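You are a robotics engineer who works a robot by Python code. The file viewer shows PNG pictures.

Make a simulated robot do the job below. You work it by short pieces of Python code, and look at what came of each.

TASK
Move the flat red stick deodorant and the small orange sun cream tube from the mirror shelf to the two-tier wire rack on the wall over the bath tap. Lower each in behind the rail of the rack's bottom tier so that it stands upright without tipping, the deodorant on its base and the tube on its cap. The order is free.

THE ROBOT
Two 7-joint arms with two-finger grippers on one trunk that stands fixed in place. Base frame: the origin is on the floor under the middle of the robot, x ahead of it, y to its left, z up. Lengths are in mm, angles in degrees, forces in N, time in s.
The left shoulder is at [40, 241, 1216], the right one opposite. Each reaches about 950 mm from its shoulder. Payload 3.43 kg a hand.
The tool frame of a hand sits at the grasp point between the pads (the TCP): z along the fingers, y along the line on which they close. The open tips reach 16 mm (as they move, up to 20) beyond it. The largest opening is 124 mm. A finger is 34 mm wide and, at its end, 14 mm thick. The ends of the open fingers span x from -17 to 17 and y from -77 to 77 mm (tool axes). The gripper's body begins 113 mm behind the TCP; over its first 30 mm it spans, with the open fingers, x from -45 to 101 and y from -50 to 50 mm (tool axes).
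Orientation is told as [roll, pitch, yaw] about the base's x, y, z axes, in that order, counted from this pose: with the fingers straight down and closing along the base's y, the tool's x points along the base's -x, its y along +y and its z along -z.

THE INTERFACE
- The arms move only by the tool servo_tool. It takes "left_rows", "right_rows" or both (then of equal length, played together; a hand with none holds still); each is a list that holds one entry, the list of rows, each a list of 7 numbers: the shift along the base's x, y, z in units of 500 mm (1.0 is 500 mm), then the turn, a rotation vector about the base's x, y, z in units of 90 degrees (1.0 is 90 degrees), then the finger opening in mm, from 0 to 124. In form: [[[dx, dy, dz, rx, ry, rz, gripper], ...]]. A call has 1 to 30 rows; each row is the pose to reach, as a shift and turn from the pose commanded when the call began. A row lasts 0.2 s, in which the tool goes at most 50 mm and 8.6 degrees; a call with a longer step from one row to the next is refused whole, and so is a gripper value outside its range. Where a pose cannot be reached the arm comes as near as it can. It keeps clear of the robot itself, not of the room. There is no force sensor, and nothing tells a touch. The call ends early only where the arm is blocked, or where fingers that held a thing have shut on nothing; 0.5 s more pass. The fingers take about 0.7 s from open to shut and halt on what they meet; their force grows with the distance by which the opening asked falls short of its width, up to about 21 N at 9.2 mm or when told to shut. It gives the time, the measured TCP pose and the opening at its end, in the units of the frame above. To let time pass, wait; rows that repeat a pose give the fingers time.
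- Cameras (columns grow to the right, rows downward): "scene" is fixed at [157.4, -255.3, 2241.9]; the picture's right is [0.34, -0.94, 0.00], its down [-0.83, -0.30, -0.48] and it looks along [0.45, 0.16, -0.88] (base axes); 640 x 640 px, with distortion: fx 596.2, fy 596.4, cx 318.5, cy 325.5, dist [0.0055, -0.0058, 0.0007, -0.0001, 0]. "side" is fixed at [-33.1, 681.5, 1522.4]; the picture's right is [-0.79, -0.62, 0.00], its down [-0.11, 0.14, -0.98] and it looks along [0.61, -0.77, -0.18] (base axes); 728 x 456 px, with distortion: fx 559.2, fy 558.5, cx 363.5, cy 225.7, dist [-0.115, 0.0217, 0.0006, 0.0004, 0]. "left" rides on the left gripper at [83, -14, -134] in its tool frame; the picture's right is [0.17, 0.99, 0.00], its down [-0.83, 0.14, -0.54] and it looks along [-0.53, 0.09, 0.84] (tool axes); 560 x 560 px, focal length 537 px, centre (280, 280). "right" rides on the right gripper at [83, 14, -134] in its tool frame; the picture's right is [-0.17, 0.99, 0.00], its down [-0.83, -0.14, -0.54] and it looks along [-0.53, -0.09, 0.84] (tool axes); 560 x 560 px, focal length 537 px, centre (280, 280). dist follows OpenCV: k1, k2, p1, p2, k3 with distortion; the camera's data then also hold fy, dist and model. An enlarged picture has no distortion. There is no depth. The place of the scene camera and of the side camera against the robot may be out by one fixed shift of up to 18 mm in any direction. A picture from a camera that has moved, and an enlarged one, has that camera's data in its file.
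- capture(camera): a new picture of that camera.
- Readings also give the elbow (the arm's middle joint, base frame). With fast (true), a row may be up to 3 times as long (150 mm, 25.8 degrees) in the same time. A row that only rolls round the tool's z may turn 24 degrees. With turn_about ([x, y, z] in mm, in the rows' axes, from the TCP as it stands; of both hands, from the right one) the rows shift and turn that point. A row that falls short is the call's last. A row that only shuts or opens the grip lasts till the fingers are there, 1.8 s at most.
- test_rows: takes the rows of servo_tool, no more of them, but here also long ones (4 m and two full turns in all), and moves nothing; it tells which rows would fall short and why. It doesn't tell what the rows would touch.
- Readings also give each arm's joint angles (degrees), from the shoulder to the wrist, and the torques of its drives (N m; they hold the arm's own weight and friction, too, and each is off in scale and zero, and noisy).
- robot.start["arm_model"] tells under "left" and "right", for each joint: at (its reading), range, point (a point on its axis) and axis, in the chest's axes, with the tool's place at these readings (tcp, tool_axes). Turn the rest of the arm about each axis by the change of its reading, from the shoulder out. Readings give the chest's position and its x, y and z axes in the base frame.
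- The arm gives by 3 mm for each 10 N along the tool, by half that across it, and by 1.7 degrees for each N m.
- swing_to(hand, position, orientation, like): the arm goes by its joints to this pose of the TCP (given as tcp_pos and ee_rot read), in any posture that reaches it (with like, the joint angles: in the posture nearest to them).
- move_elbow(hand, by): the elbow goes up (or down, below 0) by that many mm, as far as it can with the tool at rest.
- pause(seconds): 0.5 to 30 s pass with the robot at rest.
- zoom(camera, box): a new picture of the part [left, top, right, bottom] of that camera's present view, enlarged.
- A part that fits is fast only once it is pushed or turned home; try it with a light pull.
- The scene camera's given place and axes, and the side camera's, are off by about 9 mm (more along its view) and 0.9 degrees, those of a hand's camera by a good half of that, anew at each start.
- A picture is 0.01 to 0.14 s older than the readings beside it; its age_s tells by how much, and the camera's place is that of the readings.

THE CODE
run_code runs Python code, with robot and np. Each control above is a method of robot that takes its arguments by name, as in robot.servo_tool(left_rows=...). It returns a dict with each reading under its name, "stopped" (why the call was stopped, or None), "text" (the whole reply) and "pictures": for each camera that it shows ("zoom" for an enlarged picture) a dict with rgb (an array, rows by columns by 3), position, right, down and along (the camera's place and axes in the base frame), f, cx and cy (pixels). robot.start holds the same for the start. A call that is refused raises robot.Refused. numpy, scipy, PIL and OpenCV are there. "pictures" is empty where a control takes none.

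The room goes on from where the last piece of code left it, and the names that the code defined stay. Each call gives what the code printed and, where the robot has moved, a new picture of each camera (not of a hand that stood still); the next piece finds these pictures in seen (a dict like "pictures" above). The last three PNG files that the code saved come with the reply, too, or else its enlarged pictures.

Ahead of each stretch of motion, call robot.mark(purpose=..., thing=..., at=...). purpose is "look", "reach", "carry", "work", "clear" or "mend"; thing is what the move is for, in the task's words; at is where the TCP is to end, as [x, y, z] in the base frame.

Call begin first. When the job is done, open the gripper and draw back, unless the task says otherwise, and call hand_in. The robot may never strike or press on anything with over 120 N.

Request:
begin()

```text
The code runs in /workdir/runs/start0.
clock: 0.0
left_tcp_pos: [334.5, 62.7, 1434.2]
left_ee_rot: [0.0, 0.1, -10.7]
left_opening: 124.0
left_joint angles: [142.8, 19.3, -82.5, 79.6, -114.0, 163.9, 172.2]
left_joint torques: [13.27, 1.22, 5.3, -5.05, 0.04, 0.13, 0.11]
left_elbow: [251.6, 332.7, 1500.7]
right_tcp_pos: [289.7, -178.1, 1434.5]
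right_ee_rot: [0.1, 0.1, -10.8]
right_opening: 124.0
right_joint angles: [157.8, 36.2, -98.9, 92.2, -100.8, 159.3, -172.5]
right_joint torques: [11.25, -4.67, 4.78, -5.24, 0.1, 0.03, -0.11]
right_elbow: [161.4, -430.7, 1503.9]
chest position: [-0.7, 0.2, 1214.7]
chest axes: [[1.0, 0.0, 0.0], [0.0, 1.0, 0.0], [0.0, 0.0, 1.0]]
at 0 s; pictures: scene, right, left, side
```

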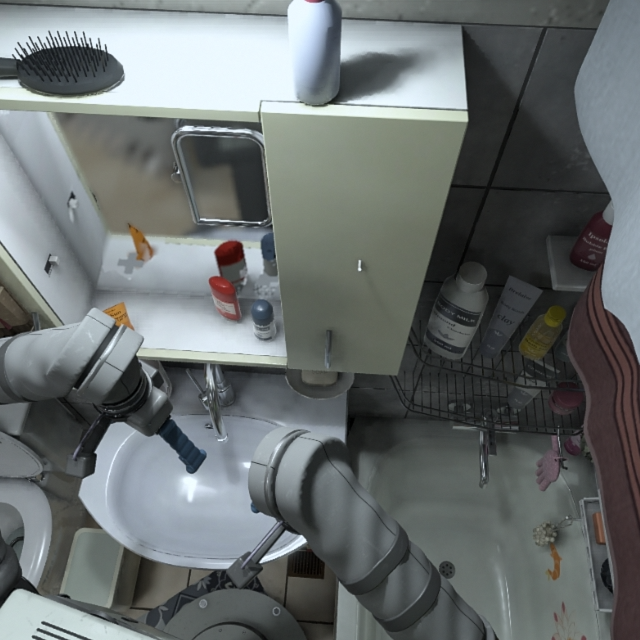

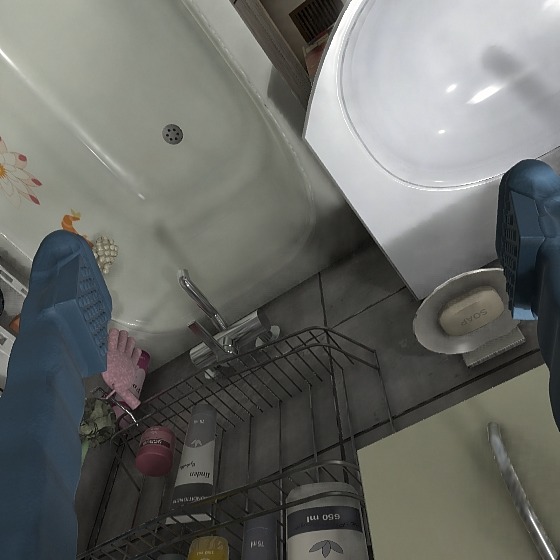

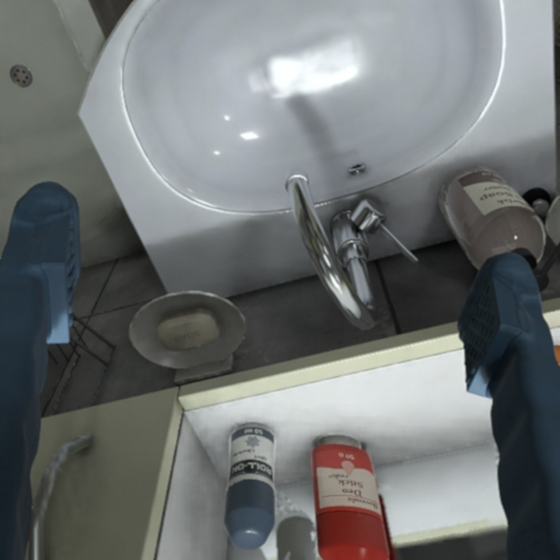

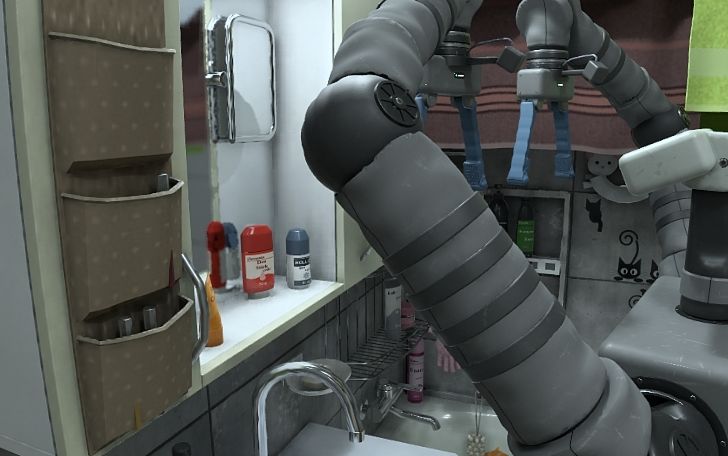

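```python
import numpy as np, cv2
from PIL import Image
print(robot.start.keys())
for k,v in robot.start['pictures'].items():
    print(k,{kk:vv for kk,vv in v.items() if kk!='rgb'})
print(robot.start['arm_model'])
P0=robot.start['pictures']
z1=robot.zoom(camera='scene',box=[80,200,300,420])
z2=robot.zoom(camera='scene',box=[380,240,620,480])
z3=robot.zoom(camera='side',box=[170,200,350,380])
print(z1['text'])
print({kk:vv for kk,vv in z1['pictures']['zoom'].items() if kk!='rgb'}, z1['pictures']['zoom']['rgb'].shape)
```

```text
dict_keys(['stopped', 'text', 'clock', 'left_tcp_pos', 'left_ee_rot', 'left_opening', 'left_joint angles', 'left_joint torques', 'left_elbow', 'right_tcp_pos', 'right_ee_rot', 'right_opening', 'right_joint angles', 'right_joint torques', 'right_elbow', 'chest position', 'chest axes', 'pictures', 'arm_model'])
scene {'position': array([ 157.4, -255.3, 2241.9]), 'right': array([ 0.3373, -0.9414,  0.    ]), 'down': array([-0.8264, -0.2961, -0.4789]), 'along': array([ 0.4508,  0.1615, -0.8779]), 'f': 596.2, 'cx': 318.5, 'cy': 325.5, 'fy': 596.4, 'dist': array([ 0.0055, -0.0058,  0.0007, -0.0001,  0.    ]), 'model': 'radial', 'age_s': 0.017}
right {'position': array([ 210.8, -148.6, 1566.7]), 'right': array([0.3475, 0.9376, 0.003 ]), 'down': array([ 0.79  , -0.2946,  0.5378]), 'along': array([ 0.5051, -0.1845, -0.8431]), 'f': 536.8, 'cx': 280.0, 'cy': 280.0, 'age_s': 0.024}
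left {'position': array([ 249. ,   64.6, 1566.8]), 'right': array([2.150e-02, 9.998e-01, 9.000e-04]), 'down': array([ 0.8415, -0.0186,  0.54  ]), 'along': array([ 0.5399, -0.0109, -0.8417]), 'f': 536.8, 'cx': 280.0, 'cy': 280.0, 'age_s': 0.021}
side {'position': array([ -33.1,  681.5, 1522.4]), 'right': array([-0.7869, -0.6171,  0.    ]), 'down': array([-0.1123,  0.1432, -0.9833]), 'along': array([ 0.6068, -0.7738, -0.182 ]), 'f': 559.2, 'cx': 363.5, 'cy': 225.7, 'fy': 558.5, 'dist': array([-0.115 ,  0.0217,  0.0006,  0.0004,  0.    ]), 'model': 'radial', 'age_s': 0.024}
{'left': {'at': [142.77, 19.31, -82.51, 79.59, -114.03, 163.86, 172.22], 'range': [[-66.0, 170.0], [-23.0, 147.0], [-147.0, 147.0], [2.0, 144.0], [-164.0, 164.0], [-164.0, 164.0], [-172.0, 172.0]], 'point': [[40.0, 168.3, 0.0], [40.0, 241.2, 0.0], [102.7, 277.6, 82.6], [252.1, 333.1, 285.8], [290.0, 257.0, 357.1], [334.4, 62.3, 463.4], [334.4, 62.3, 408.4]], 'axis': [[0.0, -1.0, 0.0], [-0.7962, 0.0, 0.6051], [-0.571, -0.3307, -0.7514], [0.8155, -0.123, -0.5656], [-0.1962, 0.8605, -0.4701], [0.0449, 0.8648, 0.5002], [-0.0001, 0.0, 1.0]], 'slides': [False, False, False, False, False, False, False], 'tcp': [334.4, 62.3, 218.4], 'tool_axes': [[-0.9824, 0.1866, -0.0001], [0.1866, 0.9824, 0.0], [0.0001, 0.0, -1.0]]}, 'right': {'at': [157.81, 36.24, -98.95, 92.19, -100.81, 159.35, -172.46], 'range': [[-66.0, 170.0], [-23.0, 147.0], [-147.0, 147.0], [2.0, 144.0], [-164.0, 164.0], [-164.0, 164.0], [-172.0, 172.0]], 'point': [[40.0, -168.4, 0.0], [40.0, -241.3, 0.0], [73.5, -306.2, 82.1], [162.9, -432.9, 288.6], [210.4, -363.2, 360.7], [290.2, -178.0, 463.3], [290.2, -177.8, 408.3]], 'axis': [[0.0, -1.0, 0.0], [0.926, 0.0, -0.3776], [0.3046, -0.5911, 0.7469], [-0.88, 0.1255, 0.4582], [0.3527, 0.8187, 0.4531], [0.0487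, 0.8657, -0.4982], [-0.0006, 0.0023, -1.0]], 'slides': [False, False, False, False, False, False, False], 'tcp': [290.1, -177.4, 218.3], 'tool_axes': [[-0.9823, 0.1872, 0.001], [0.1872, 0.9823, 0.0021], [-0.0006, 0.0023, -1.0]]}}
2.91 times; it has an f, cx and cy of its own
{'position': array([ 157.4, -255.3, 2241.9]), 'right': array([ 0.3373, -0.9414,  0.    ]), 'down': array([-0.8264, -0.2961, -0.4789]), 'along': array([ 0.4508,  0.1615, -0.8779]), 'f': 1735.4, 'cx': 693.7, 'cy': 365.1, 'age_s': 0.017} (640, 640, 3)
at 0 s; pictures: 002_zoom.png, 003_zoom.png, 004_zoom.png
```

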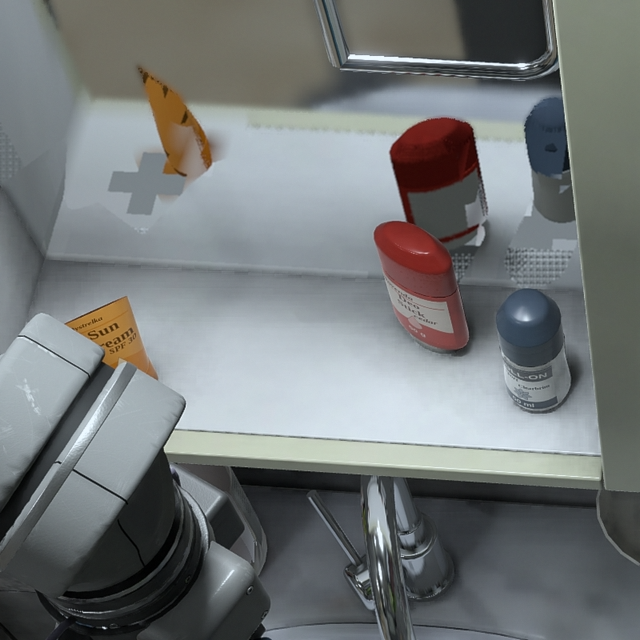

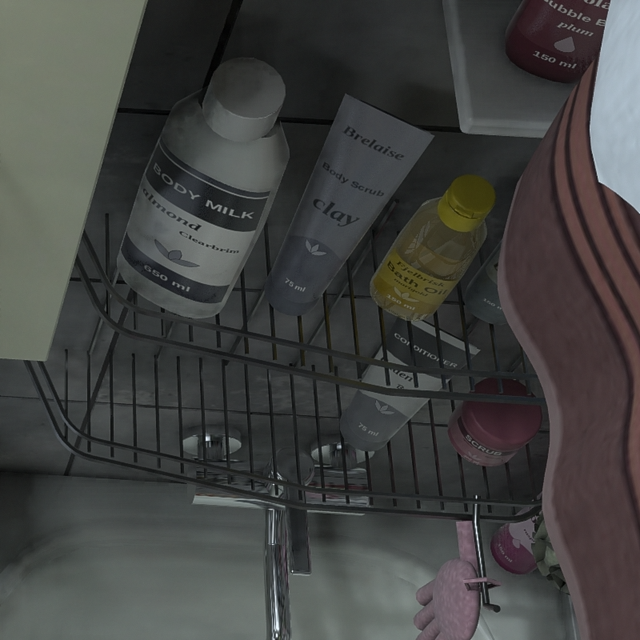

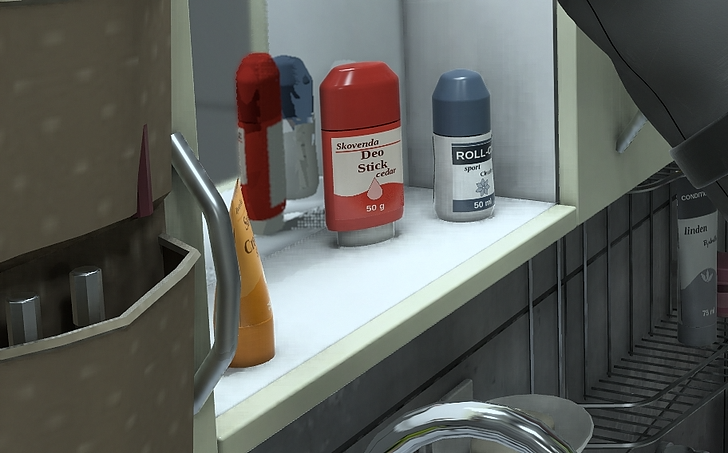

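```python
Z={'s_shelf':z1['pictures']['zoom'],'s_rack':z2['pictures']['zoom'],'d_shelf':z3['pictures']['zoom']}
def zoom(cam,box,name,gain=1.0,gamma=1.0):
    z=robot.zoom(camera=cam,box=box)['pictures']['zoom']
    Z[name]=z
    im=(np.clip((z['rgb']/255.)**gamma*gain,0,1)*255).astype(np.uint8)
    Image.fromarray(im).save(name+'.png')
    return z
zoom('side',[310,250,490,430],'d_rack',1.2,0.7)
zoom('right',[70,280,400,560],'r_rack',1.2,0.7)
zoom('left',[160,360,420,560],'l_shelf')
def ray(p,u,v):
    f=p['f'];fy=p.get('fy',f)
    if 'dist' in p:
        K=np.array([[f,0,p['cx']],[0,fy,p['cy']],[0,0,1]])
        xy=cv2.undistortPoints(np.array([[[u,v]]],float),K,np.array(p['dist']))[0,0]
    else: xy=np.array([(u-p['cx'])/f,(v-p['cy'])/fy])
    d=xy[0]*np.array(p['right'])+xy[1]*np.array(p['down'])+np.array(p['along'])
    return np.array(p['position'],float),d/np.linalg.norm(d)
def proj(p,X):
    X=np.atleast_2d(np.array(X,float))-np.array(p['position'])
    c=np.stack([X@p['right'],X@p['down'],X@p['along']],1)
    f=p['f'];fy=p.get('fy',f)
    K=np.array([[f,0,p['cx']],[0,fy,p['cy']],[0,0,1]])
    uv,_=cv2.projectPoints(c,np.zeros(3),np.zeros(3),K,np.array(p.get('dist',np.zeros(5)),float))
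    return uv[:,0,:]
def tri(*obs):
    A=np.zeros((3,3));b=np.zeros(3);rs=[]
    for p,u,v in obs:
        o,d=ray(p,u,v);M=np.eye(3)-np.outer(d,d);A+=M;b+=M@o;rs.append((o,M))
    X=np.linalg.solve(A,b)
    return X.round(1),[round(float(np.linalg.norm(M@(X-o))),1) for o,M in rs]
def onz(p,u,v,z):
    o,d=ray(p,u,v);return (o+d*(z-o[2])/d[2]).round(1)
```

```text
at 0 s; pictures: d_rack.png, r_rack.png, l_shelf.png
```

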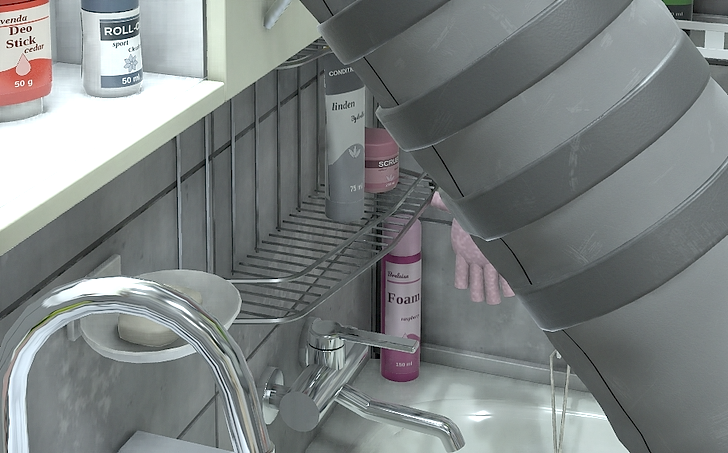

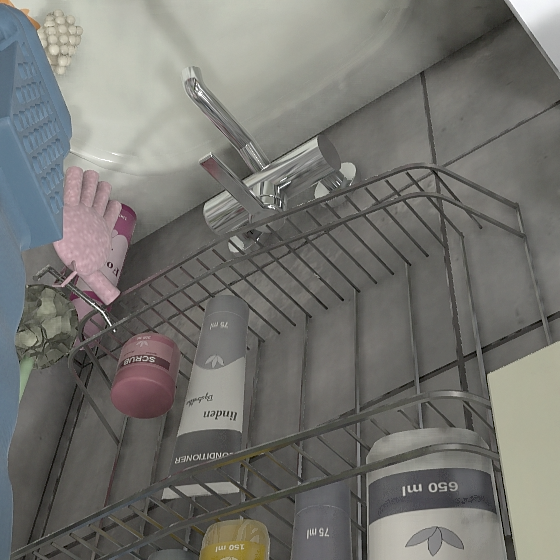

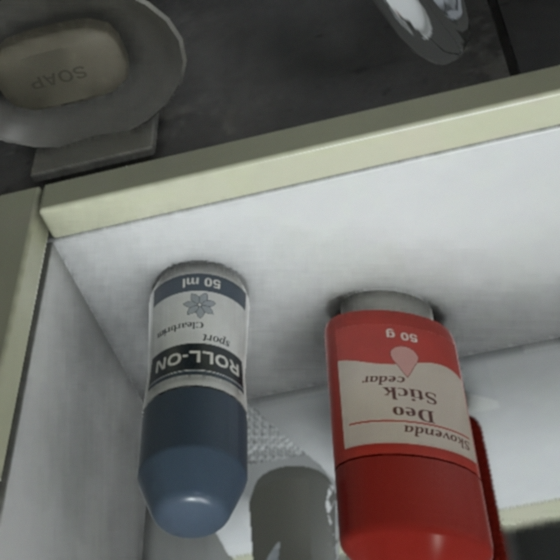

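```python
print('deo top',tri((Z['s_shelf'],410,243),(Z['d_shelf'],359,65)))
print('deo drop',tri((Z['s_shelf'],416,323),(Z['d_shelf'],375,190),(Z['l_shelf'],404,360)))
print('deo drop',tri((Z['d_shelf'],375,190),(Z['l_shelf'],404,360)))
print('rollon top',tri((Z['s_shelf'],529,303),(Z['d_shelf'],459,72),(Z['l_shelf'],191,515)))
print('corner',tri((Z['s_shelf'],601,478),(Z['d_shelf'],576,207),(Z['l_shelf'],41,207)))
print('corner',tri((Z['d_shelf'],576,207),(Z['l_shelf'],41,207)))
print('cond 75ml',tri((Z['s_rack'],368,432),(Z['d_rack'],358,186),(Z['r_rack'],219,325)))
zoom('scene',[190,255,300,365],'s_deo')
zoom('side',[215,212,335,307],'d_deo')
zoom('scene',[70,270,180,380],'s_tube')
```

```text
deo top (array([ 635.8,   99.6, 1358.6]), [3.9, 3.9])
deo drop (array([ 621.1,  106.5, 1278.5]), [6.3, 3.1, 6.5])
deo drop (array([ 613.9,  112.2, 1283.2]), [1.3, 1.3])
rollon top (array([ 625.6,   25.5, 1340.6]), [7.1, 5.5, 9.3])
corner (array([ 574.6,  -36.1, 1241.3]), [7.2, 4.5, 9.2])
corner (array([ 562.4,  -23.9, 1250.6]), [0.3, 0.3])
cond 75ml (array([ 774.2, -502.7,  977.3]), [10.0, 6.5, 13.2])
at 0 s; pictures: s_deo.png, d_deo.png, s_tube.png
```

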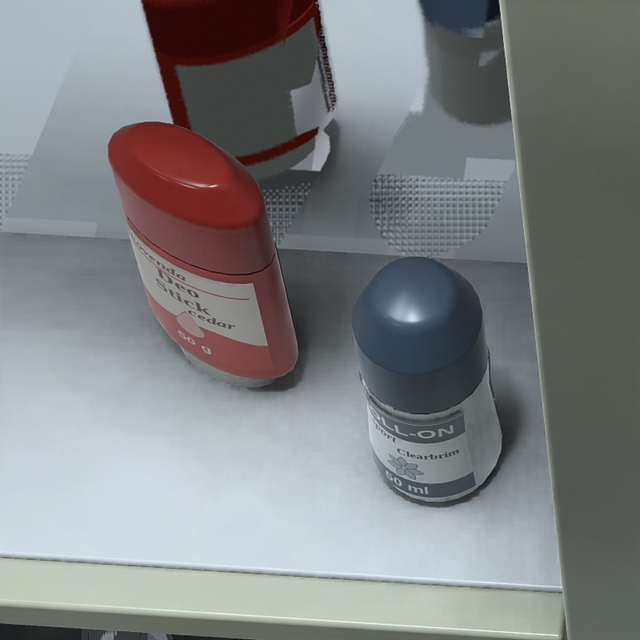

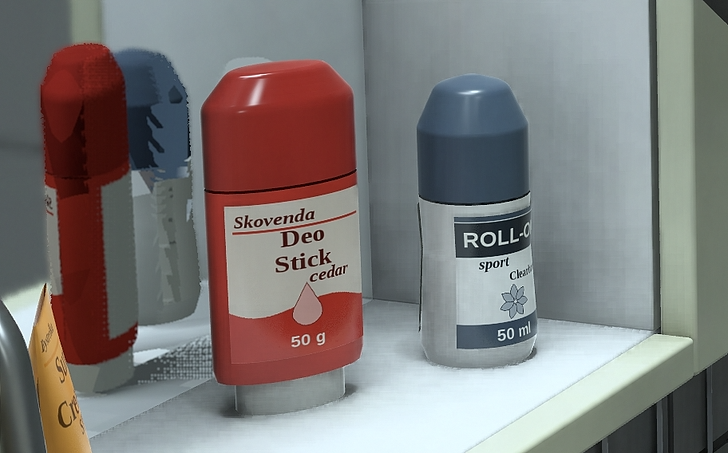

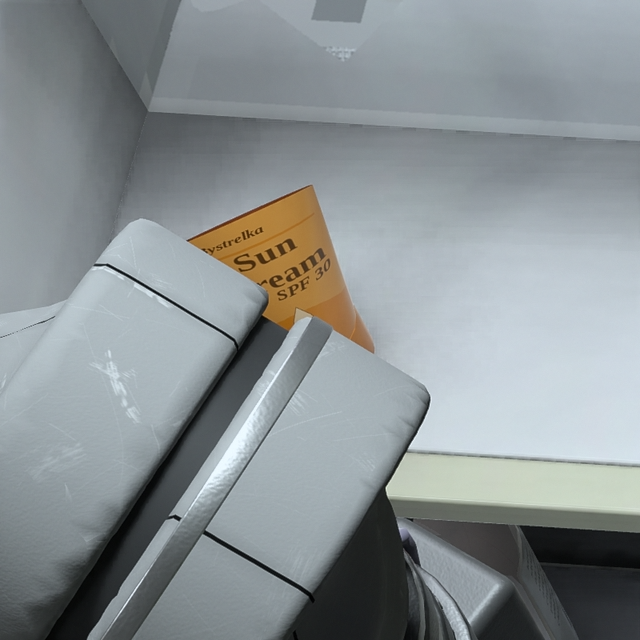

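```python
zoom('scene',[385,340,505,460],'s_rackL',1.5,0.7)
zoom('right',[230,310,390,470],'r_rackL',1.4,0.7)
zoom('side',[320,305,440,400],'d_rackL',1.3,0.7)
```

```text
at 0 s; pictures: s_rackL.png, r_rackL.png, d_rackL.png
```

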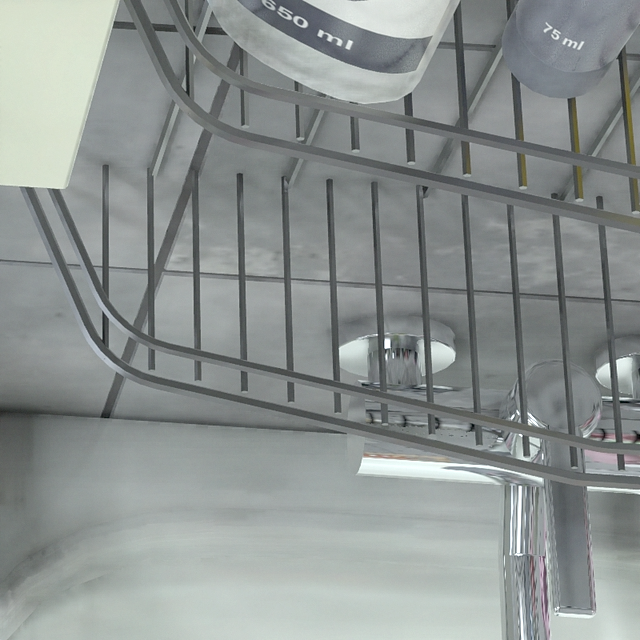

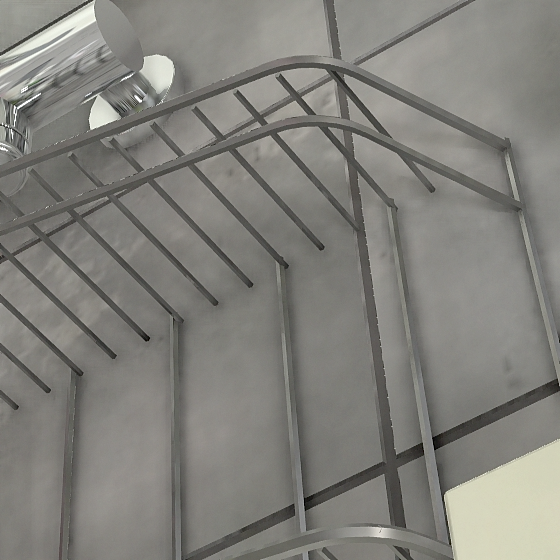

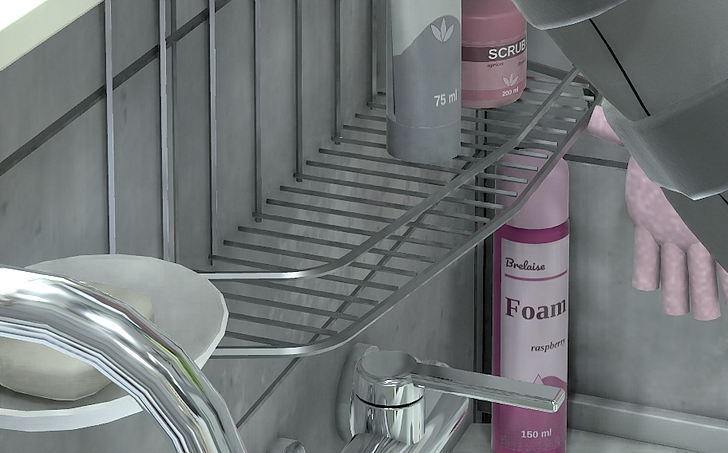

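```python
zoom('side',[400,70,610,210],'d_fing',1.2,0.8)
zoom('scene',[140,380,280,520],'s_fing',1.2,0.8)
zoom('right',[400,240,560,400],'r_soap',1.2,0.8)
```

```text
at 0 s; pictures: d_fing.png, s_fing.png, r_soap.png
```

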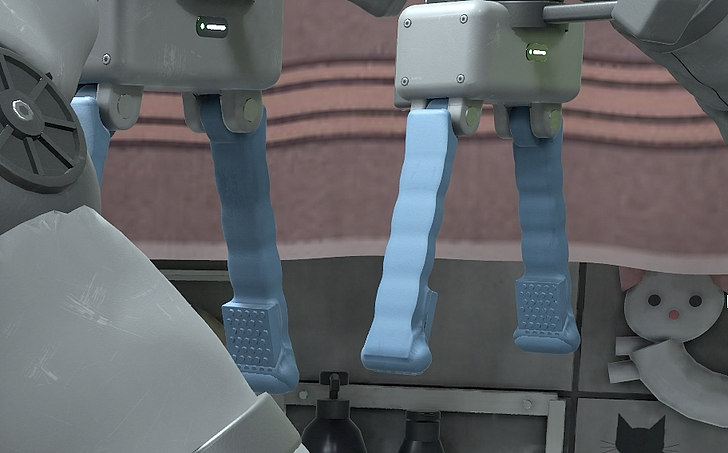

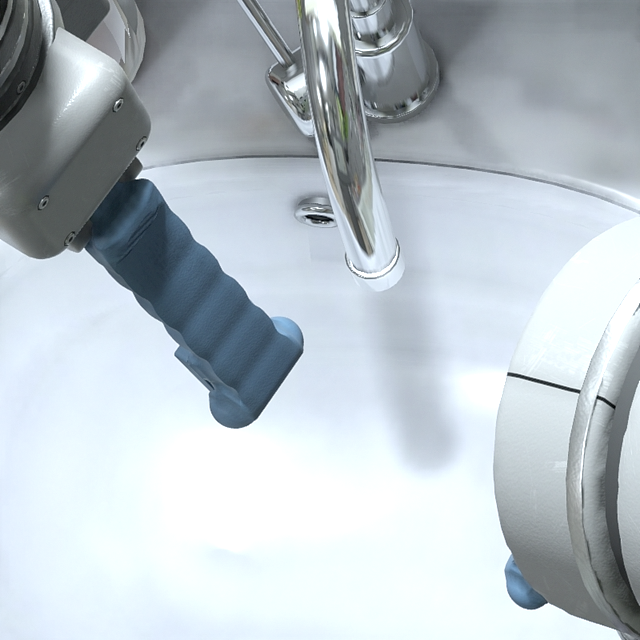

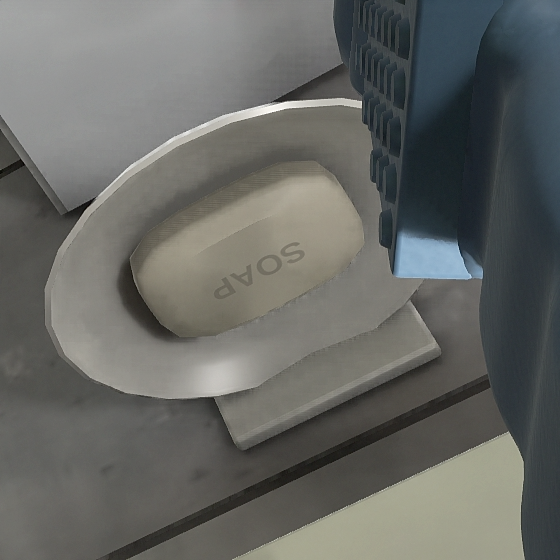

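```python
zoom('left',[100,270,260,430],'l_soap',1.3,0.8)
zoom('side',[250,340,450,456],'d_soap',1.2,0.8)
zoom('right',[130,320,290,540],'r_rackR',1.4,0.7)
```

```text
at 0 s; pictures: l_soap.png, d_soap.png, r_rackR.png
```

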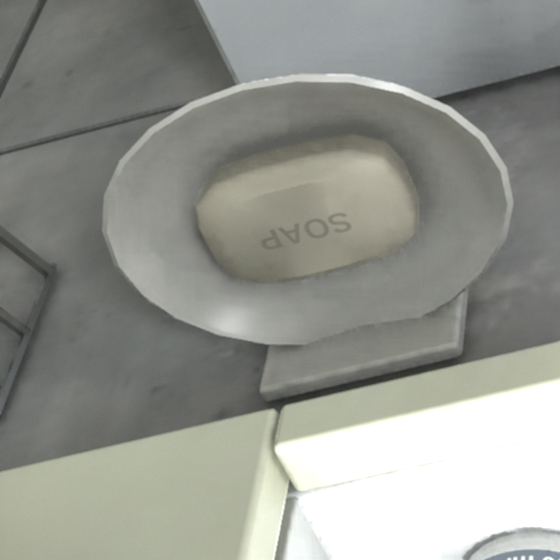

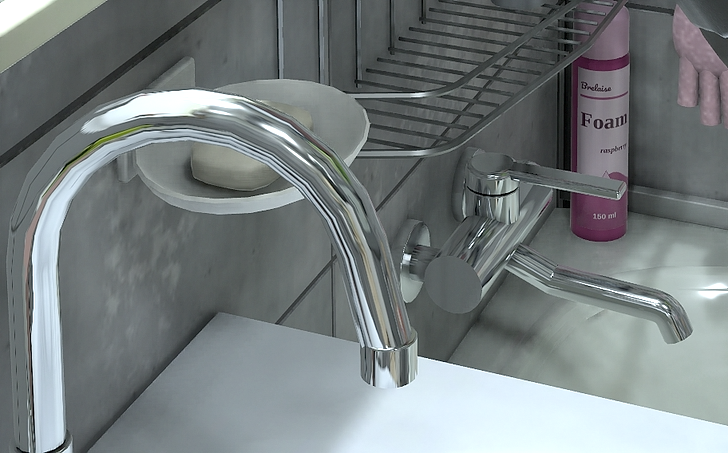

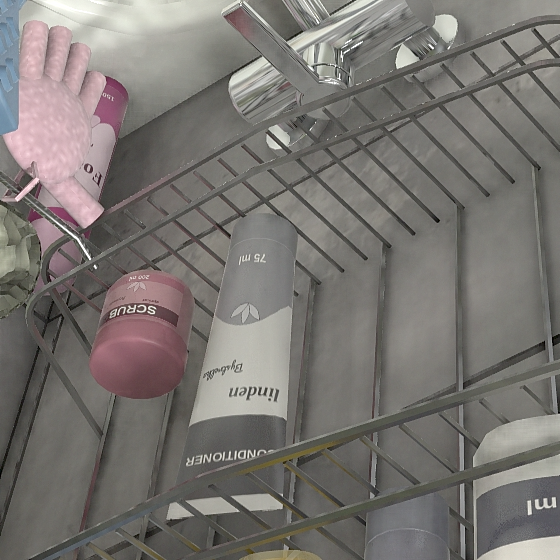

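```python
from scipy.spatial.transform import Rotation as Rot
from scipy.optimize import least_squares
R0=np.diag([-1.,1,-1])
def Rtool(rpy): return Rot.from_euler('xyz',rpy,degrees=True).as_matrix()@R0
def rpy_of(R): return Rot.from_matrix(R@R0.T).as_euler('xyz',degrees=True)
S=robot.start
Z['s_0']=P0['scene'];Z['d_0']=P0['side'];Z['l_0']=P0['left'];Z['r_0']=P0['right']
OBS={}
def ob(n,*a):
    OBS.setdefault(n,[])
    for i in range(0,len(a),3):
        OBS[n]=[o for o in OBS[n] if o[0]!=a[i]]+[(a[i],a[i+1],a[i+2])]
sr={1:(106,165),2:(151,169),3:(195,171),4:(240,174),5:(285,177),6:(330,180),7:(374,182),8:(419,185),12:(601,196)}
sf={2:(152,367),3:(198,378),4:(244,389),5:(291,400),6:(337,410),7:(385,421),8:(432,432)}
rr={1:(433,190),2:(395,208),3:(358,229),4:(322,248),5:(286,266),6:(251,285),7:(216,304),8:(181,321),9:(147,339),10:(114,357),11:(81,374),12:(48,391)}
rf={2:(279,76),3:(236,92),4:(195,109),5:(153,124),6:(112,141),7:(71,156),8:(32,172)}
dr={6:(224,242),7:(239,228),9:(267,201),10:(280,188),12:(306,163)}
for k,v in sr.items(): ob(f'wr{k}','s_rackL',*v)
for k,v in rr.items(): ob(f'wr{k}','r_rackL',*v)
for k,v in dr.items(): ob(f'wr{k}','d_rackL',*v)
for k,v in sf.items(): ob(f'wf{k}','s_rackL',*v)
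for k,v in rf.items(): ob(f'wf{k}','r_rackL',*v)
ob('soapO','r_soap',270,264,'l_soap',317,229)
ob('mountR','r_soap',243,450,'l_soap',266,401)
ob('mountL','r_soap',441,353,'l_soap',461,354)
ob('bar0','r_rackL',507,139,'l_soap',53,264)
ob('sinkBR','r_soap',66,211,'d_soap',220,312)
ob('drain','s_0',447,569,'r_0',172.3,133.5,'l_0',21,75.5)
ob('drop','s_deo',176,312,'d_deo',307,282,'l_shelf',409,378)
ob('flower','s_deo',405,465,'d_deo',514,301,'l_shelf',199,305)
ob('leaf','r_rackR',243,303,'d_rackL',443,43,'s_rack',383,415)
KNOWN={}
RL=Rtool(S['left_ee_rot']);RR=Rtool(S['right_ee_rot'])
KNOWN['rf+']=np.array(S['right_tcp_pos'])+RR@[0,70,9];ob('rf+','d_fing',397,358)
KNOWN['rf-']=np.array(S['right_tcp_pos'])+RR@[0,-70,9];ob('rf-','d_fing',547,338)
KNOWN['lf-']=np.array(S['left_tcp_pos'])+RL@[0,-70,9];ob('lf-','s_fing',257,372)
CAM={'s':0,'d':1,'l':2,'r':3}
CP=np.zeros((4,6))
def corr(name,cp=None,p=None):
    cp=CP if cp is None else cp
    p=Z[name] if p is None else p
    c=cp[CAM[name[0]]]
    M=np.stack([p['right'],p['down'],p['along']],1)
    M2=M@Rot.from_rotvec(np.radians(c[3:])).as_matrix()
    q={k:v for k,v in p.items()}
    q['position']=np.array(p['position'])+M@c[:3];q['right'],q['down'],q['along']=M2.T
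    return q
def T(*a): return tri(*[(corr(a[i]),a[i+1],a[i+2]) for i in range(0,len(a),3)])
def OZ(n,u,v,z): return onz(corr(n),u,v,z)
PT={}
def BA(verbose=True):
    global CP
    names=[n for n in OBS if n not in KNOWN and len(OBS[n])>1]
    X0=np.array([T(*[x for o in OBS[n] for x in o])[0] for n in names])
    pre=[]
    for n in OBS:
        if n not in KNOWN and n not in names: continue
        for (im,u,v) in OBS[n]:
            p=Z[im];M=np.stack([p['right'],p['down'],p['along']],1)
            d=np.linalg.solve(M,ray(p,u,v)[1]);pre.append((n,im,M,np.array(p['position']),d[:2]/d[2]))
    def res(x,rep=False):
        cp=x[:24].reshape(4,6);X=dict(zip(names,x[24:].reshape(-1,3)));X.update(KNOWN)
        Rc=[Rot.from_rotvec(np.radians(c[3:])).as_matrix() for c in cp]
        r=[]
        for n,im,M,o,xy in pre:
            k=CAM[im[0]]
            c=Rc[k].T@(M.T@(X[n]-o)-cp[k,:3])
            e=(c[:2]/c[2]-xy)*550
            r+=list(e/(1.5 if n in KNOWN else 0.5))
            if rep and np.abs(e).max()>1: print('  ',n,im,e.round(1))
        for k in range(4):
            s=[5,5,8,.55,.55,.55] if k<2 else [3,3,4,.33,.33,.33]
            r+=list(cp[k]/s)
        w=[X[n][2] for n in names if n[0]=='w']
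        r+=list((np.array(w)-np.mean(w))/0.7)
        return np.array(r)
    s=least_squares(res,np.r_[CP.ravel(),X0.ravel()],loss='soft_l1',f_scale=2)
    CP=s.x[:24].reshape(4,6);PT.update(dict(zip(names,s.x[24:].reshape(-1,3))))
    res(s.x,True);print(CP.round(2))
    if verbose:
        for n in names: print(n,PT[n].round(1))
BA()
```

```text
[[-4.46 -2.96  9.94  0.12 -0.4  -0.13]
 [-9.84  5.92 -1.37 -0.4   0.06  0.26]
 [ 0.09 -1.29 -1.95  0.1   0.31 -0.02]
 [-0.7   1.52  0.12 -0.14  0.16 -0.02]]
wr1 [ 789.4 -234.5  924.4]
wr2 [ 794.  -253.8  924.4]
wr3 [ 800.1 -273.2  924.4]
wr4 [ 805.5 -292.4  924.4]
wr5 [ 810.7 -311.7  924.4]
wr6 [ 816.3 -330.9  924.4]
wr7 [ 821.9 -350.2  924.5]
wr8 [ 827.1 -369.6  924.4]
wr12 [ 849.3 -447.   924.2]
wr9 [ 832.5 -389.1  924.3]
wr10 [ 838.3 -408.3  924.3]
wf2 [ 703.2 -279.3  924.4]
wf3 [ 705.  -299.7  924.4]
wf4 [ 707.4 -319.7  924.4]
wf5 [ 709.1 -340.   924.3]
wf6 [ 711.7 -360.3  924.4]
wf7 [ 713.6 -380.7  924.3]
wf8 [ 716.  -400.7  924.4]
soapO [ 672.5  -54.2 1028.7]
mountR [ 744.7  -79.6 1041.4]
mountL [ 724.7   -4.4 1039.5]
bar0 [ 772.6 -195.6  923.8]
sinkBR [ 749.  -107.7  865.2]
drain [ 506.6 -533.1  262. ]
drop [ 624.1  117.5 1280.3]
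flower [ 607.9   36.1 1257.3]
leaf [ 788.  -499.4  995.2]
at 0 s; pictures: none, as the robot has not moved
```

```python
YAW=15.7
Rw=Rot.from_euler('z',YAW,degrees=True).as_matrix()
def W(X): return (Rw.T@np.array(X,float)).round(1)
def B(w): return Rw@np.array(w,float)
for n in PT: print(n,W(PT[n]))
def TW(l,*a):
    X,e=T(*a);print(l,X,'wall',W(X),e);return X
TW('deo top','s_deo',177,150,'d_deo',278,66)
TW('rollon top','s_deo',415,282,'d_deo',473,76)
TW('shelf corner','d_deo',693,338,'l_shelf',41,208)
TW('shelf inner corner','d_deo',655,333,'l_shelf',53,239,'s_deo',561,588)
TW('door BR','s_rackL',66,188,'r_rackL',445,491)
zoom('scene',[400,290,520,410],'s_top',1.5,0.7)
zoom('right',[220,420,360,560],'r_top',1.4,0.7)
zoom('side',[160,265,280,360],'d_tube')
```

```text
wr1 [ 696.5 -439.3  924.4]
wr2 [ 695.7 -459.2  924.4]
wr3 [ 696.3 -479.5  924.4]
wr4 [ 696.4 -499.5  924.4]
wr5 [ 696.1 -519.4  924.4]
wr6 [ 696.3 -539.5  924.4]
wr7 [ 696.5 -559.6  924.5]
wr8 [ 696.2 -579.6  924.4]
wr12 [ 696.6 -660.2  924.2]
wr9 [ 696.1 -599.9  924.3]
wr10 [ 696.5 -619.9  924.3]
wf2 [ 601.3 -459.2  924.4]
wf3 [ 597.6 -479.3  924.4]
wf4 [ 594.5 -499.2  924.4]
wf5 [ 590.7 -519.2  924.3]
wf6 [ 587.6 -539.4  924.4]
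wf7 [ 583.9 -559.6  924.3]
wf8 [ 580.8 -579.5  924.4]
soapO [ 632.7 -234.1 1028.7]
mountR [ 695.4 -278.2 1041.4]
mountL [ 696.4 -200.4 1039.5]
bar0 [ 690.8 -397.3  923.8]
sinkBR [ 691.9 -306.4  865.2]
drain [ 343.5 -650.3  262. ]
drop [ 632.6  -55.8 1280.3]
flower [ 595.  -129.8 1257.3]
leaf [ 623.4 -694.   995.2]
deo top [ 640.4  113.5 1351.9] wall [ 647.2  -64.  1351.9] [1.4, 1.4]
rollon top [ 629.8   32.6 1336.9] wall [ 615.1 -139.  1336.9] [1.3, 1.3]
shelf corner [ 576.2  -25.7 1234.8] wall [ 547.7 -180.7 1234.8] [0.2, 0.2]
shelf inner corner [ 593.7  -23.  1234.7] wall [ 565.3 -182.8 1234.7] [0.9, 0.3, 1.2]
door BR [ 638.1 -225.4 1213.5] wall [ 553.3 -389.7 1213.5] [1.4, 1.4]
at 0 s; pictures: s_top.png, r_top.png, d_tube.png
```

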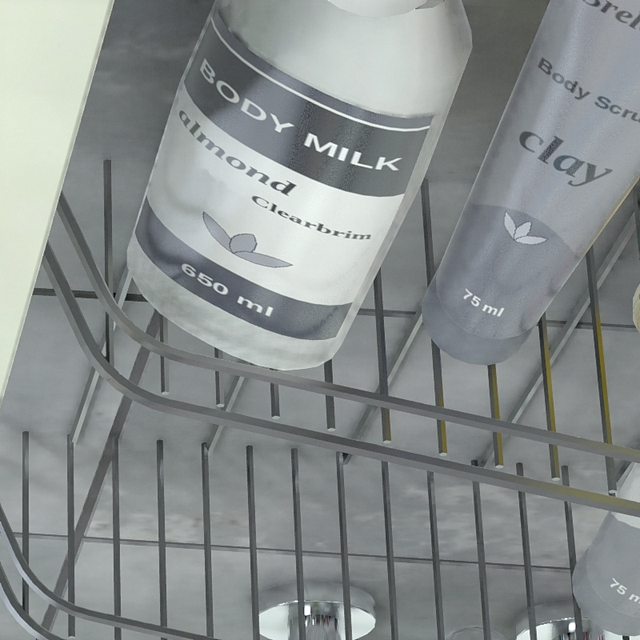

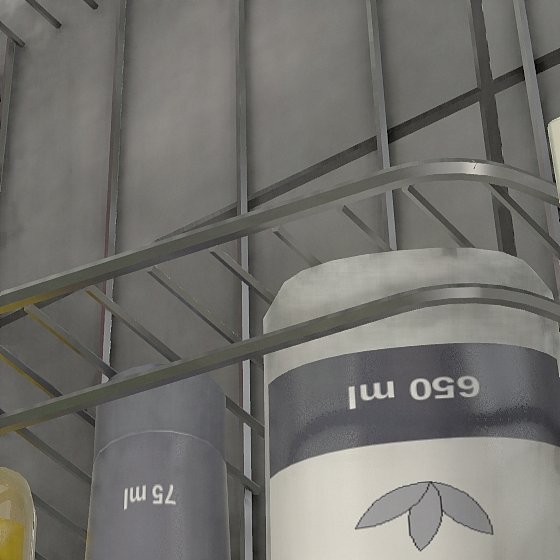

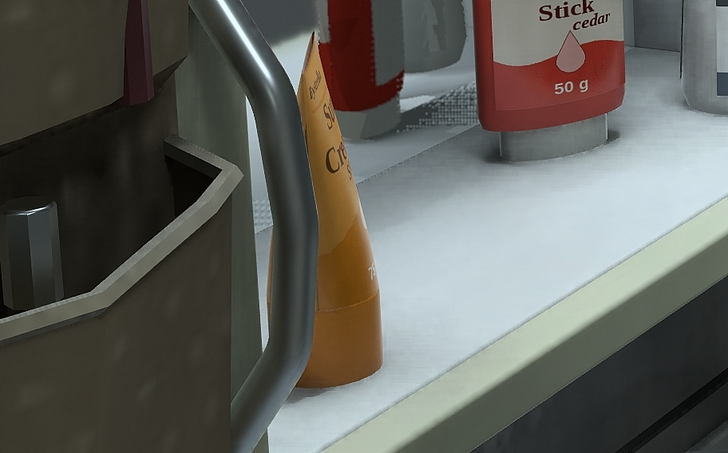

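```python
TW('top wf2','s_top',165,391,'r_top',409,188)
TW('top wf3','s_top',220,403,'r_top',344,208)
TW('top wf6','s_top',387,440,'r_top',150,270)
TW('milk leaf','s_top',232,253,'r_top',430,483)
TW('tube crimp R','s_tube',311,185,'d_tube',315,31)
def OP(n,u,v,axis,val):
    o,d=ray(corr(n),u,v);o=Rw.T@o;d=Rw.T@d;return (o+d*(val-o[axis])/d[axis]).round(1)
print('rail top at wall',OP('r_rackL',519,207,0,692),OP('r_rackL',505,146,0,692))
print('tube base front',OP('d_tube',325,387,2,1234.7),'right',OP('d_tube',383,366,2,1234.7))
print('deo base',[OP('d_deo',u,v,2,1234.7) for u,v in [(236,408),(262,415),(300,411),(330,402),(345,391)]])
print('deo base L',[OP('l_shelf',u,v,2,1234.7) for u,v in [(341,298),(360,291),(390,291),(420,299),(433,309)]])
print('deo top',[OP('s_deo',u,v,2,1352) for u,v in [(135,128),(228,175),(160,163),(197,135)]])
print('tube crimp',[OP('s_tube',u,v,2,1328) for u,v in [(311,185),(190,240)]])
print('shelf back',[OP('s_tube',u,v,2,1234.7) for u,v in [(148,112),(640,140),(405,452),(640,467)]])
print('shelf L corner',OP('d_shelf',217,416,2,1234.7),OP('d_shelf',217,440,2,1234.7))
print('cab top',OP('s_0',262,113,0,548),OP('s_0',467,123,0,548),OP('s_0',100,107,0,548))
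print('rail',[OP('s_rackL',u,v,2,954) for u,v in [(55,190),(105,305),(150,342),(240,363),(337,386),(430,410),(570,443)]])
print('rail r',[OP('r_rackL',u,v,2,954) for u,v in [(500,197),(360,128),(310,120),(270,130),(150,175),(10,230)]])
print('lower rail',[OP('s_rackL',u,v,2,926) for u,v in [(28,190),(90,338),(140,378),(240,402),(337,425),(430,448),(570,477)]])
print('lower rail r',[OP('r_rackL',u,v,2,926) for u,v in [(500,143),(350,70),(310,61),(270,68),(150,114),(10,167)]])
print('cond base',OP('d_rackL',424,162,2,926),OP('r_rackR',265,213,2,926))
TW('handle bottom','s_0',328,365,'r_0',492,427)
TW('handle bottom mount','s_0',331,360,'l_0',91,439)
TW('small mirror BL','s_0',196,222,'d_0',232,140)
zoom('scene',[0,100,200,420],'s_left',1.1,0.8)
zoom('scene',[440,0,640,640],'s_right',1.2,0.7)
zoom('side',[0,0,400,456],'d_left',1.1,0.8)
```

```text
top wf2 [ 706.3 -279.6 1168.2] wall [ 604.3 -460.3 1168.2] [1.1, 1.1]
top wf3 [ 708.8 -300.  1167.6] wall [ 601.2 -480.6 1167.6] [1.1, 1.1]
top wf6 [ 714.4 -361.5 1168.5] wall [ 589.9 -541.3 1168.5] [0.6, 0.6]
milk leaf [ 727.9 -286.1 1243. ] wall [ 623.3 -472.4 1243. ] [0.7, 0.7]
tube crimp R [ 556.6  269.2 1325.1] wall [ 608.7  108.5 1325.1] [0.4, 0.4]
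rail top at wall [ 692.  -399.6  965.8] [ 692.  -399.4  926.1]
tube base front [ 589.6  136.7 1234.7] right [ 583.7  119.  1234.7]
deo base [array([ 658.9,  -50. , 1234.7]), array([ 646.5,  -46.8, 1234.7]), array([ 637. ,  -55.2, 1234.7]), array([ 632.7,  -67.3, 1234.7]), array([ 634.4,  -79.6, 1234.7])]
deo base L [array([ 633. ,  -80.1, 1234.7]), array([ 631.2,  -71.4, 1234.7]), array([ 634.9,  -59.3, 1234.7]), array([ 643.4,  -48.3, 1234.7]), array([ 651.2,  -44.4, 1234.7])]
deo top [array([ 655.6,  -49.4, 1352. ]), array([ 640.9,  -80.1, 1352. ]), array([ 643.6,  -59. , 1352. ]), array([ 654.4,  -68.6, 1352. ])]
tube crimp [array([ 607.5,  107.5, 1328. ]), array([ 585.7,  139.6, 1328. ])]
shelf back [array([ 685.3,  210. , 1234.7]), array([ 686.4,   40.5, 1234.7]), array([ 564. ,   94.1, 1234.7]), array([ 564.2,   17.4, 1234.7])]
shelf L corner [ 565.9  187.7 1234.7] [ 550.   207.8 1234.7]
cab top [ 548. -191. 1822.] [ 548.  -390.7 1822.1] [ 548.   -28.4 1819.4]
rail [array([ 668.8, -413.3,  954. ]), array([ 616.3, -435.5,  954. ]), array([ 600.8, -454.8,  954. ]), array([ 594., -493.,  954.]), array([ 586.7, -533.9,  954. ]), array([ 578.8, -572.8,  954. ]), array([ 568.4, -630.9,  954. ])]
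rail r [array([ 692.5, -407.2,  954. ]), array([ 624.3, -435.2,  954. ]), array([ 608.2, -449.8,  954. ]), array([ 602.8, -466.5,  954. ]), array([ 593. , -522.1,  954. ]), array([ 582.3, -590.3,  954. ])]
lower rail [array([ 680.6, -404.1,  926. ]), array([ 611.9, -432.4,  926. ]), array([ 594.9, -454.2,  926. ]), array([ 587.1, -497.4,  926. ]), array([ 579.7, -538.9,  926. ]), array([ 572.2, -578.4,  926. ]), array([ 563.5, -637.5,  926. ])]
lower rail r [array([ 689.3, -400.4,  926. ]), array([ 615.6, -431.8,  926. ]), array([ 601.4, -443. ,  926. ]), array([ 594.3, -459.1,  926. ]), array([ 584.3, -515.9,  926. ]), array([ 571.9, -584.4,  926. ])]
cond base [ 631.5 -681.6  926. ] [ 622.  -685.6  926. ]
handle bottom [ 592.3 -103.6 1261.3] wall [ 542.2 -260.  1261.3] [1.4, 1.4]
handle bottom mount [ 609.6 -104.4 1249.1] wall [ 558.6 -265.5 1249.1] [0.8, 0.8]
small mirror BL [ 655.9  141.2 1487. ] wall [ 669.6  -41.6 1487. ] [0.3, 0.3]
at 0 s; pictures: s_left.png, s_right.png, d_left.png
```

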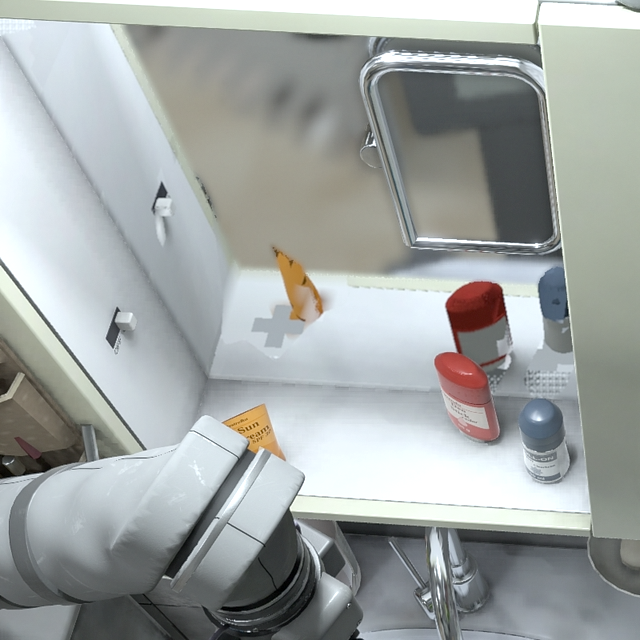

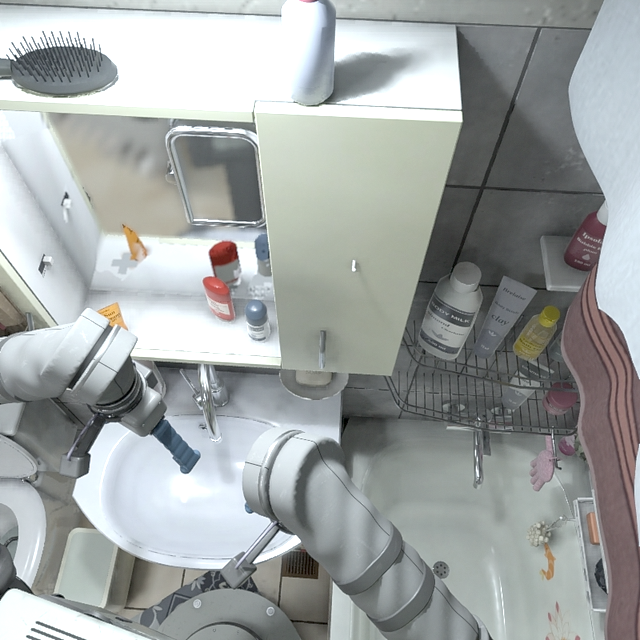

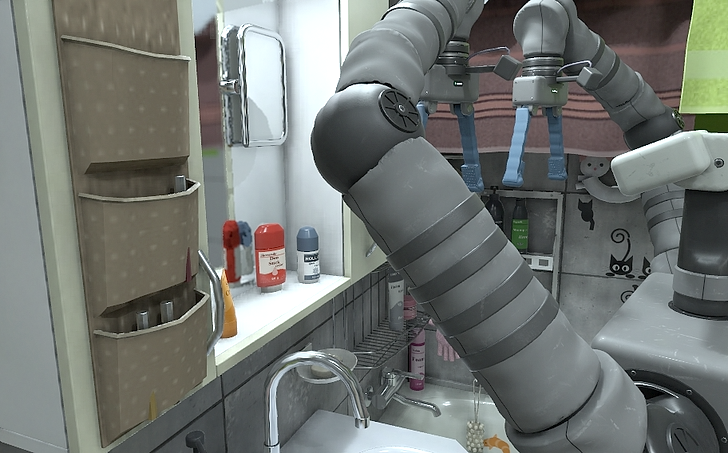

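```python
TW('label TR','d_deo',357,184,'s_deo',254,283,'l_shelf',344,448)
TW('label BR','d_deo',362,331,'s_deo',274,371,'l_shelf',333,326)
TW('S','d_deo',235,224,'l_shelf',472,440)
TW('cedar r','d_deo',347,268,'s_deo',235,325,'l_shelf',361,380)
import matplotlib; matplotlib.use('Agg'); import matplotlib.pyplot as plt
fig,ax=plt.subplots(1,3,figsize=(15,5))
for k,z in enumerate([1310,1312,1314]):
    for n,pts,c in [('s_deo',[(128,222),(140,236),(165,253),(195,266),(230,274),(255,273),(268,266),(275,252)],'r'),('l_shelf',[(336,466),(345,459),(370,455),(410,455),(450,460),(475,468),(483,478)],'b'),('d_deo',[(205,190),(225,193),(260,191),(300,186),(335,179),(356,170)],'g')]:
        q=np.array([OP(n,u,v,2,z) for u,v in pts]);ax[k].plot(-q[:,1],q[:,0],c+'.-')
    ax[k].plot(64,647.2,'k+');ax[k].set_aspect('equal');ax[k].grid();ax[k].set_title(str(z))
plt.savefig('fit.png',dpi=70)
```

```text
label TR [ 628.4   90.  1307.6] wall [ 629.3  -83.4 1307.6] [0.4, 0.6, 0.7]
label BR [ 627.1   89.7 1254.6] wall [ 628.   -83.3 1254.6] [1.6, 0.4, 1.6]
S [ 632.9  139.  1302.4] wall [ 646.9  -37.4 1302.4] [0.8, 0.8]
cedar r [ 625.5   98.7 1280.5] wall [ 628.9  -74.2 1280.5] [0.4, 0.7, 0.5]
Traceback (most recent call last):
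  File "code10", line 6, in <module>
    import matplotlib; matplotlib.use('Agg'); import matplotlib.pyplot as plt
    ^^^^^^^^^^^^^^^^^
ModuleNotFoundError: No module named 'matplotlib'
at 0 s; pictures: none, as the robot has not moved
```

```python
caps=[('s_deo',[(140,236),(165,253),(195,266),(230,274),(255,273),(268,266),(275,252)]),('l_shelf',[(336,466),(345,459),(370,455),(410,455),(450,460),(475,468),(483,478)]),('d_deo',[(205,190),(225,193),(260,191),(300,186),(335,179),(356,170)])]
def sup(x,n=400):
    t=np.linspace(0,2*np.pi,n);e=2/x[6]
    p=np.stack([x[4]*np.sign(np.cos(t))*abs(np.cos(t))**e,x[5]*np.sign(np.sin(t))*abs(np.sin(t))**e,0*t],1)
    return (p@Rot.from_euler('z',x[3],degrees=True).as_matrix().T+x[:3])@Rw.T
def pdist(uv,p):
    a=uv[:-1];d=uv[1:]-a;t=np.clip(((p-a)*d).sum(1)/((d*d).sum(1)+1e-9),0,1);return np.linalg.norm(a+d*t[:,None]-p,axis=1).min()
def rs(x):
    r=[]
    for n,pts in caps:
        uv=proj(corr(n),sup(x))
        r+=[pdist(uv,np.array(p))/2 for p in pts]
    uv=proj(corr('d_deo'),sup(x));r+=[(uv[:,0].min()-204)/2,(uv[:,0].max()-357)/2]
    uv=proj(corr('l_shelf'),sup(x));r+=[(uv[:,0].min()-335)/2,(uv[:,0].max()-484)/2]
    r+=[(x[0]-647.2)/1.5,(x[1]+64)/1.5,(x[6]-2.5)/.5]
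    return r
s=least_squares(rs,[647,-64,1312,-30,14,29,2.5]);print(s.x.round(1),np.abs(s.fun).max())
AM=robot.start['arm_model'];CH=np.array([0,0,1216.])
def FK(h,q,full=False):
    m=AM[h];R=np.eye(3);t=np.zeros(3);pts=[];axs=[]
    for i in range(7):
        p=np.array(m['point'][i]);a=np.array(m['axis'][i])
        pts.append(R@p+t+CH);axs.append(R@a)
        Ri=Rot.from_rotvec(a/np.linalg.norm(a)*np.radians(q[i]-m['at'][i])).as_matrix()
        t=t+R@(p-Ri@p);R=R@Ri
    X=R@np.array(m['tcp'])+t+CH;Rt=R@np.array(m['tool_axes']).T
    return (X,Rt,np.array(pts),np.array(axs)) if full else (X,Rt)
def IKstep(h,q,X,R,it=30):
    q=np.array(q,float);rg=np.array(AM[h]['range'])
    for _ in range(it):
        x,r,p,a=FK(h,q,True)
        e=np.r_[(X-x)/300,Rot.from_matrix(R@r.T).as_rotvec()]
        if np.linalg.norm(e)<1e-4:break
        J=np.r_[np.cross(a,x-p).T/300,a.T];free=np.ones(7,bool)
        for k in range(3):
            Jf=J*free;dq=np.degrees(Jf.T@np.linalg.solve(Jf@Jf.T+1e-3*np.eye(6),e))
            bad=((q>=rg[:,1])&(dq>0))|((q<=rg[:,0])&(dq<0))
            if not bad.any():break
            free&=~bad
        dq*=min(1,10/np.abs(dq).max());q=np.clip(q+dq,rg[:,0],rg[:,1])
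    return q,np.linalg.norm(e)*300
def Rg(yaw_w,pitch,top=False):
    y=np.radians(yaw_w+YAW);p=np.radians(pitch)
    z=np.array([np.cos(y)*np.cos(p),np.sin(y)*np.cos(p),-np.sin(p)]);yy=np.array([-np.sin(y),np.cos(y),0])
    if top: yy=-yy
    return np.stack([np.cross(yy,z),yy,z],1)
def row(X0,R_0,X,R,g): return [*((np.array(X)-X0)/500),*(Rot.from_matrix(R@R_0.T).as_rotvec()/(np.pi/2)),g]
XR=np.array(S['right_tcp_pos']);XL=np.array(S['left_tcp_pos'])
r=robot.test_rows(left_rows=[[[float(v) for v in row(XL,RL,[260,420,1434],RL,124)]]]);print(r)
r=robot.test_rows(right_rows=[[[float(v) for v in row(XR,RR,B([450,-250,1330]),Rg(-20,25),124)]]]);print(r)
```

```text
[ 646.   -63.1 1312.3  -24.4   12.3   28.     2.4] 1.368749550382756
{'stopped': None, 'text': 'left hand would fall short: row 1 (row 1: joint 1, 6 at its end (1 is at the shoulder); short by 165.0 mm and 0.0 degrees; another posture of the arm reaches the last pose)', 'left hand would fall short': 'row 1 (row 1: joint 1, 6 at its end (1 is at the shoulder); short by 165.0 mm and 0.0 degrees; another posture of the arm reaches the last pose)', 'pictures': {}}
{'stopped': None, 'text': 'every row is in reach', 'every row is in reach': '', 'pictures': {}}
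at 0 s; pictures: scene, side
```

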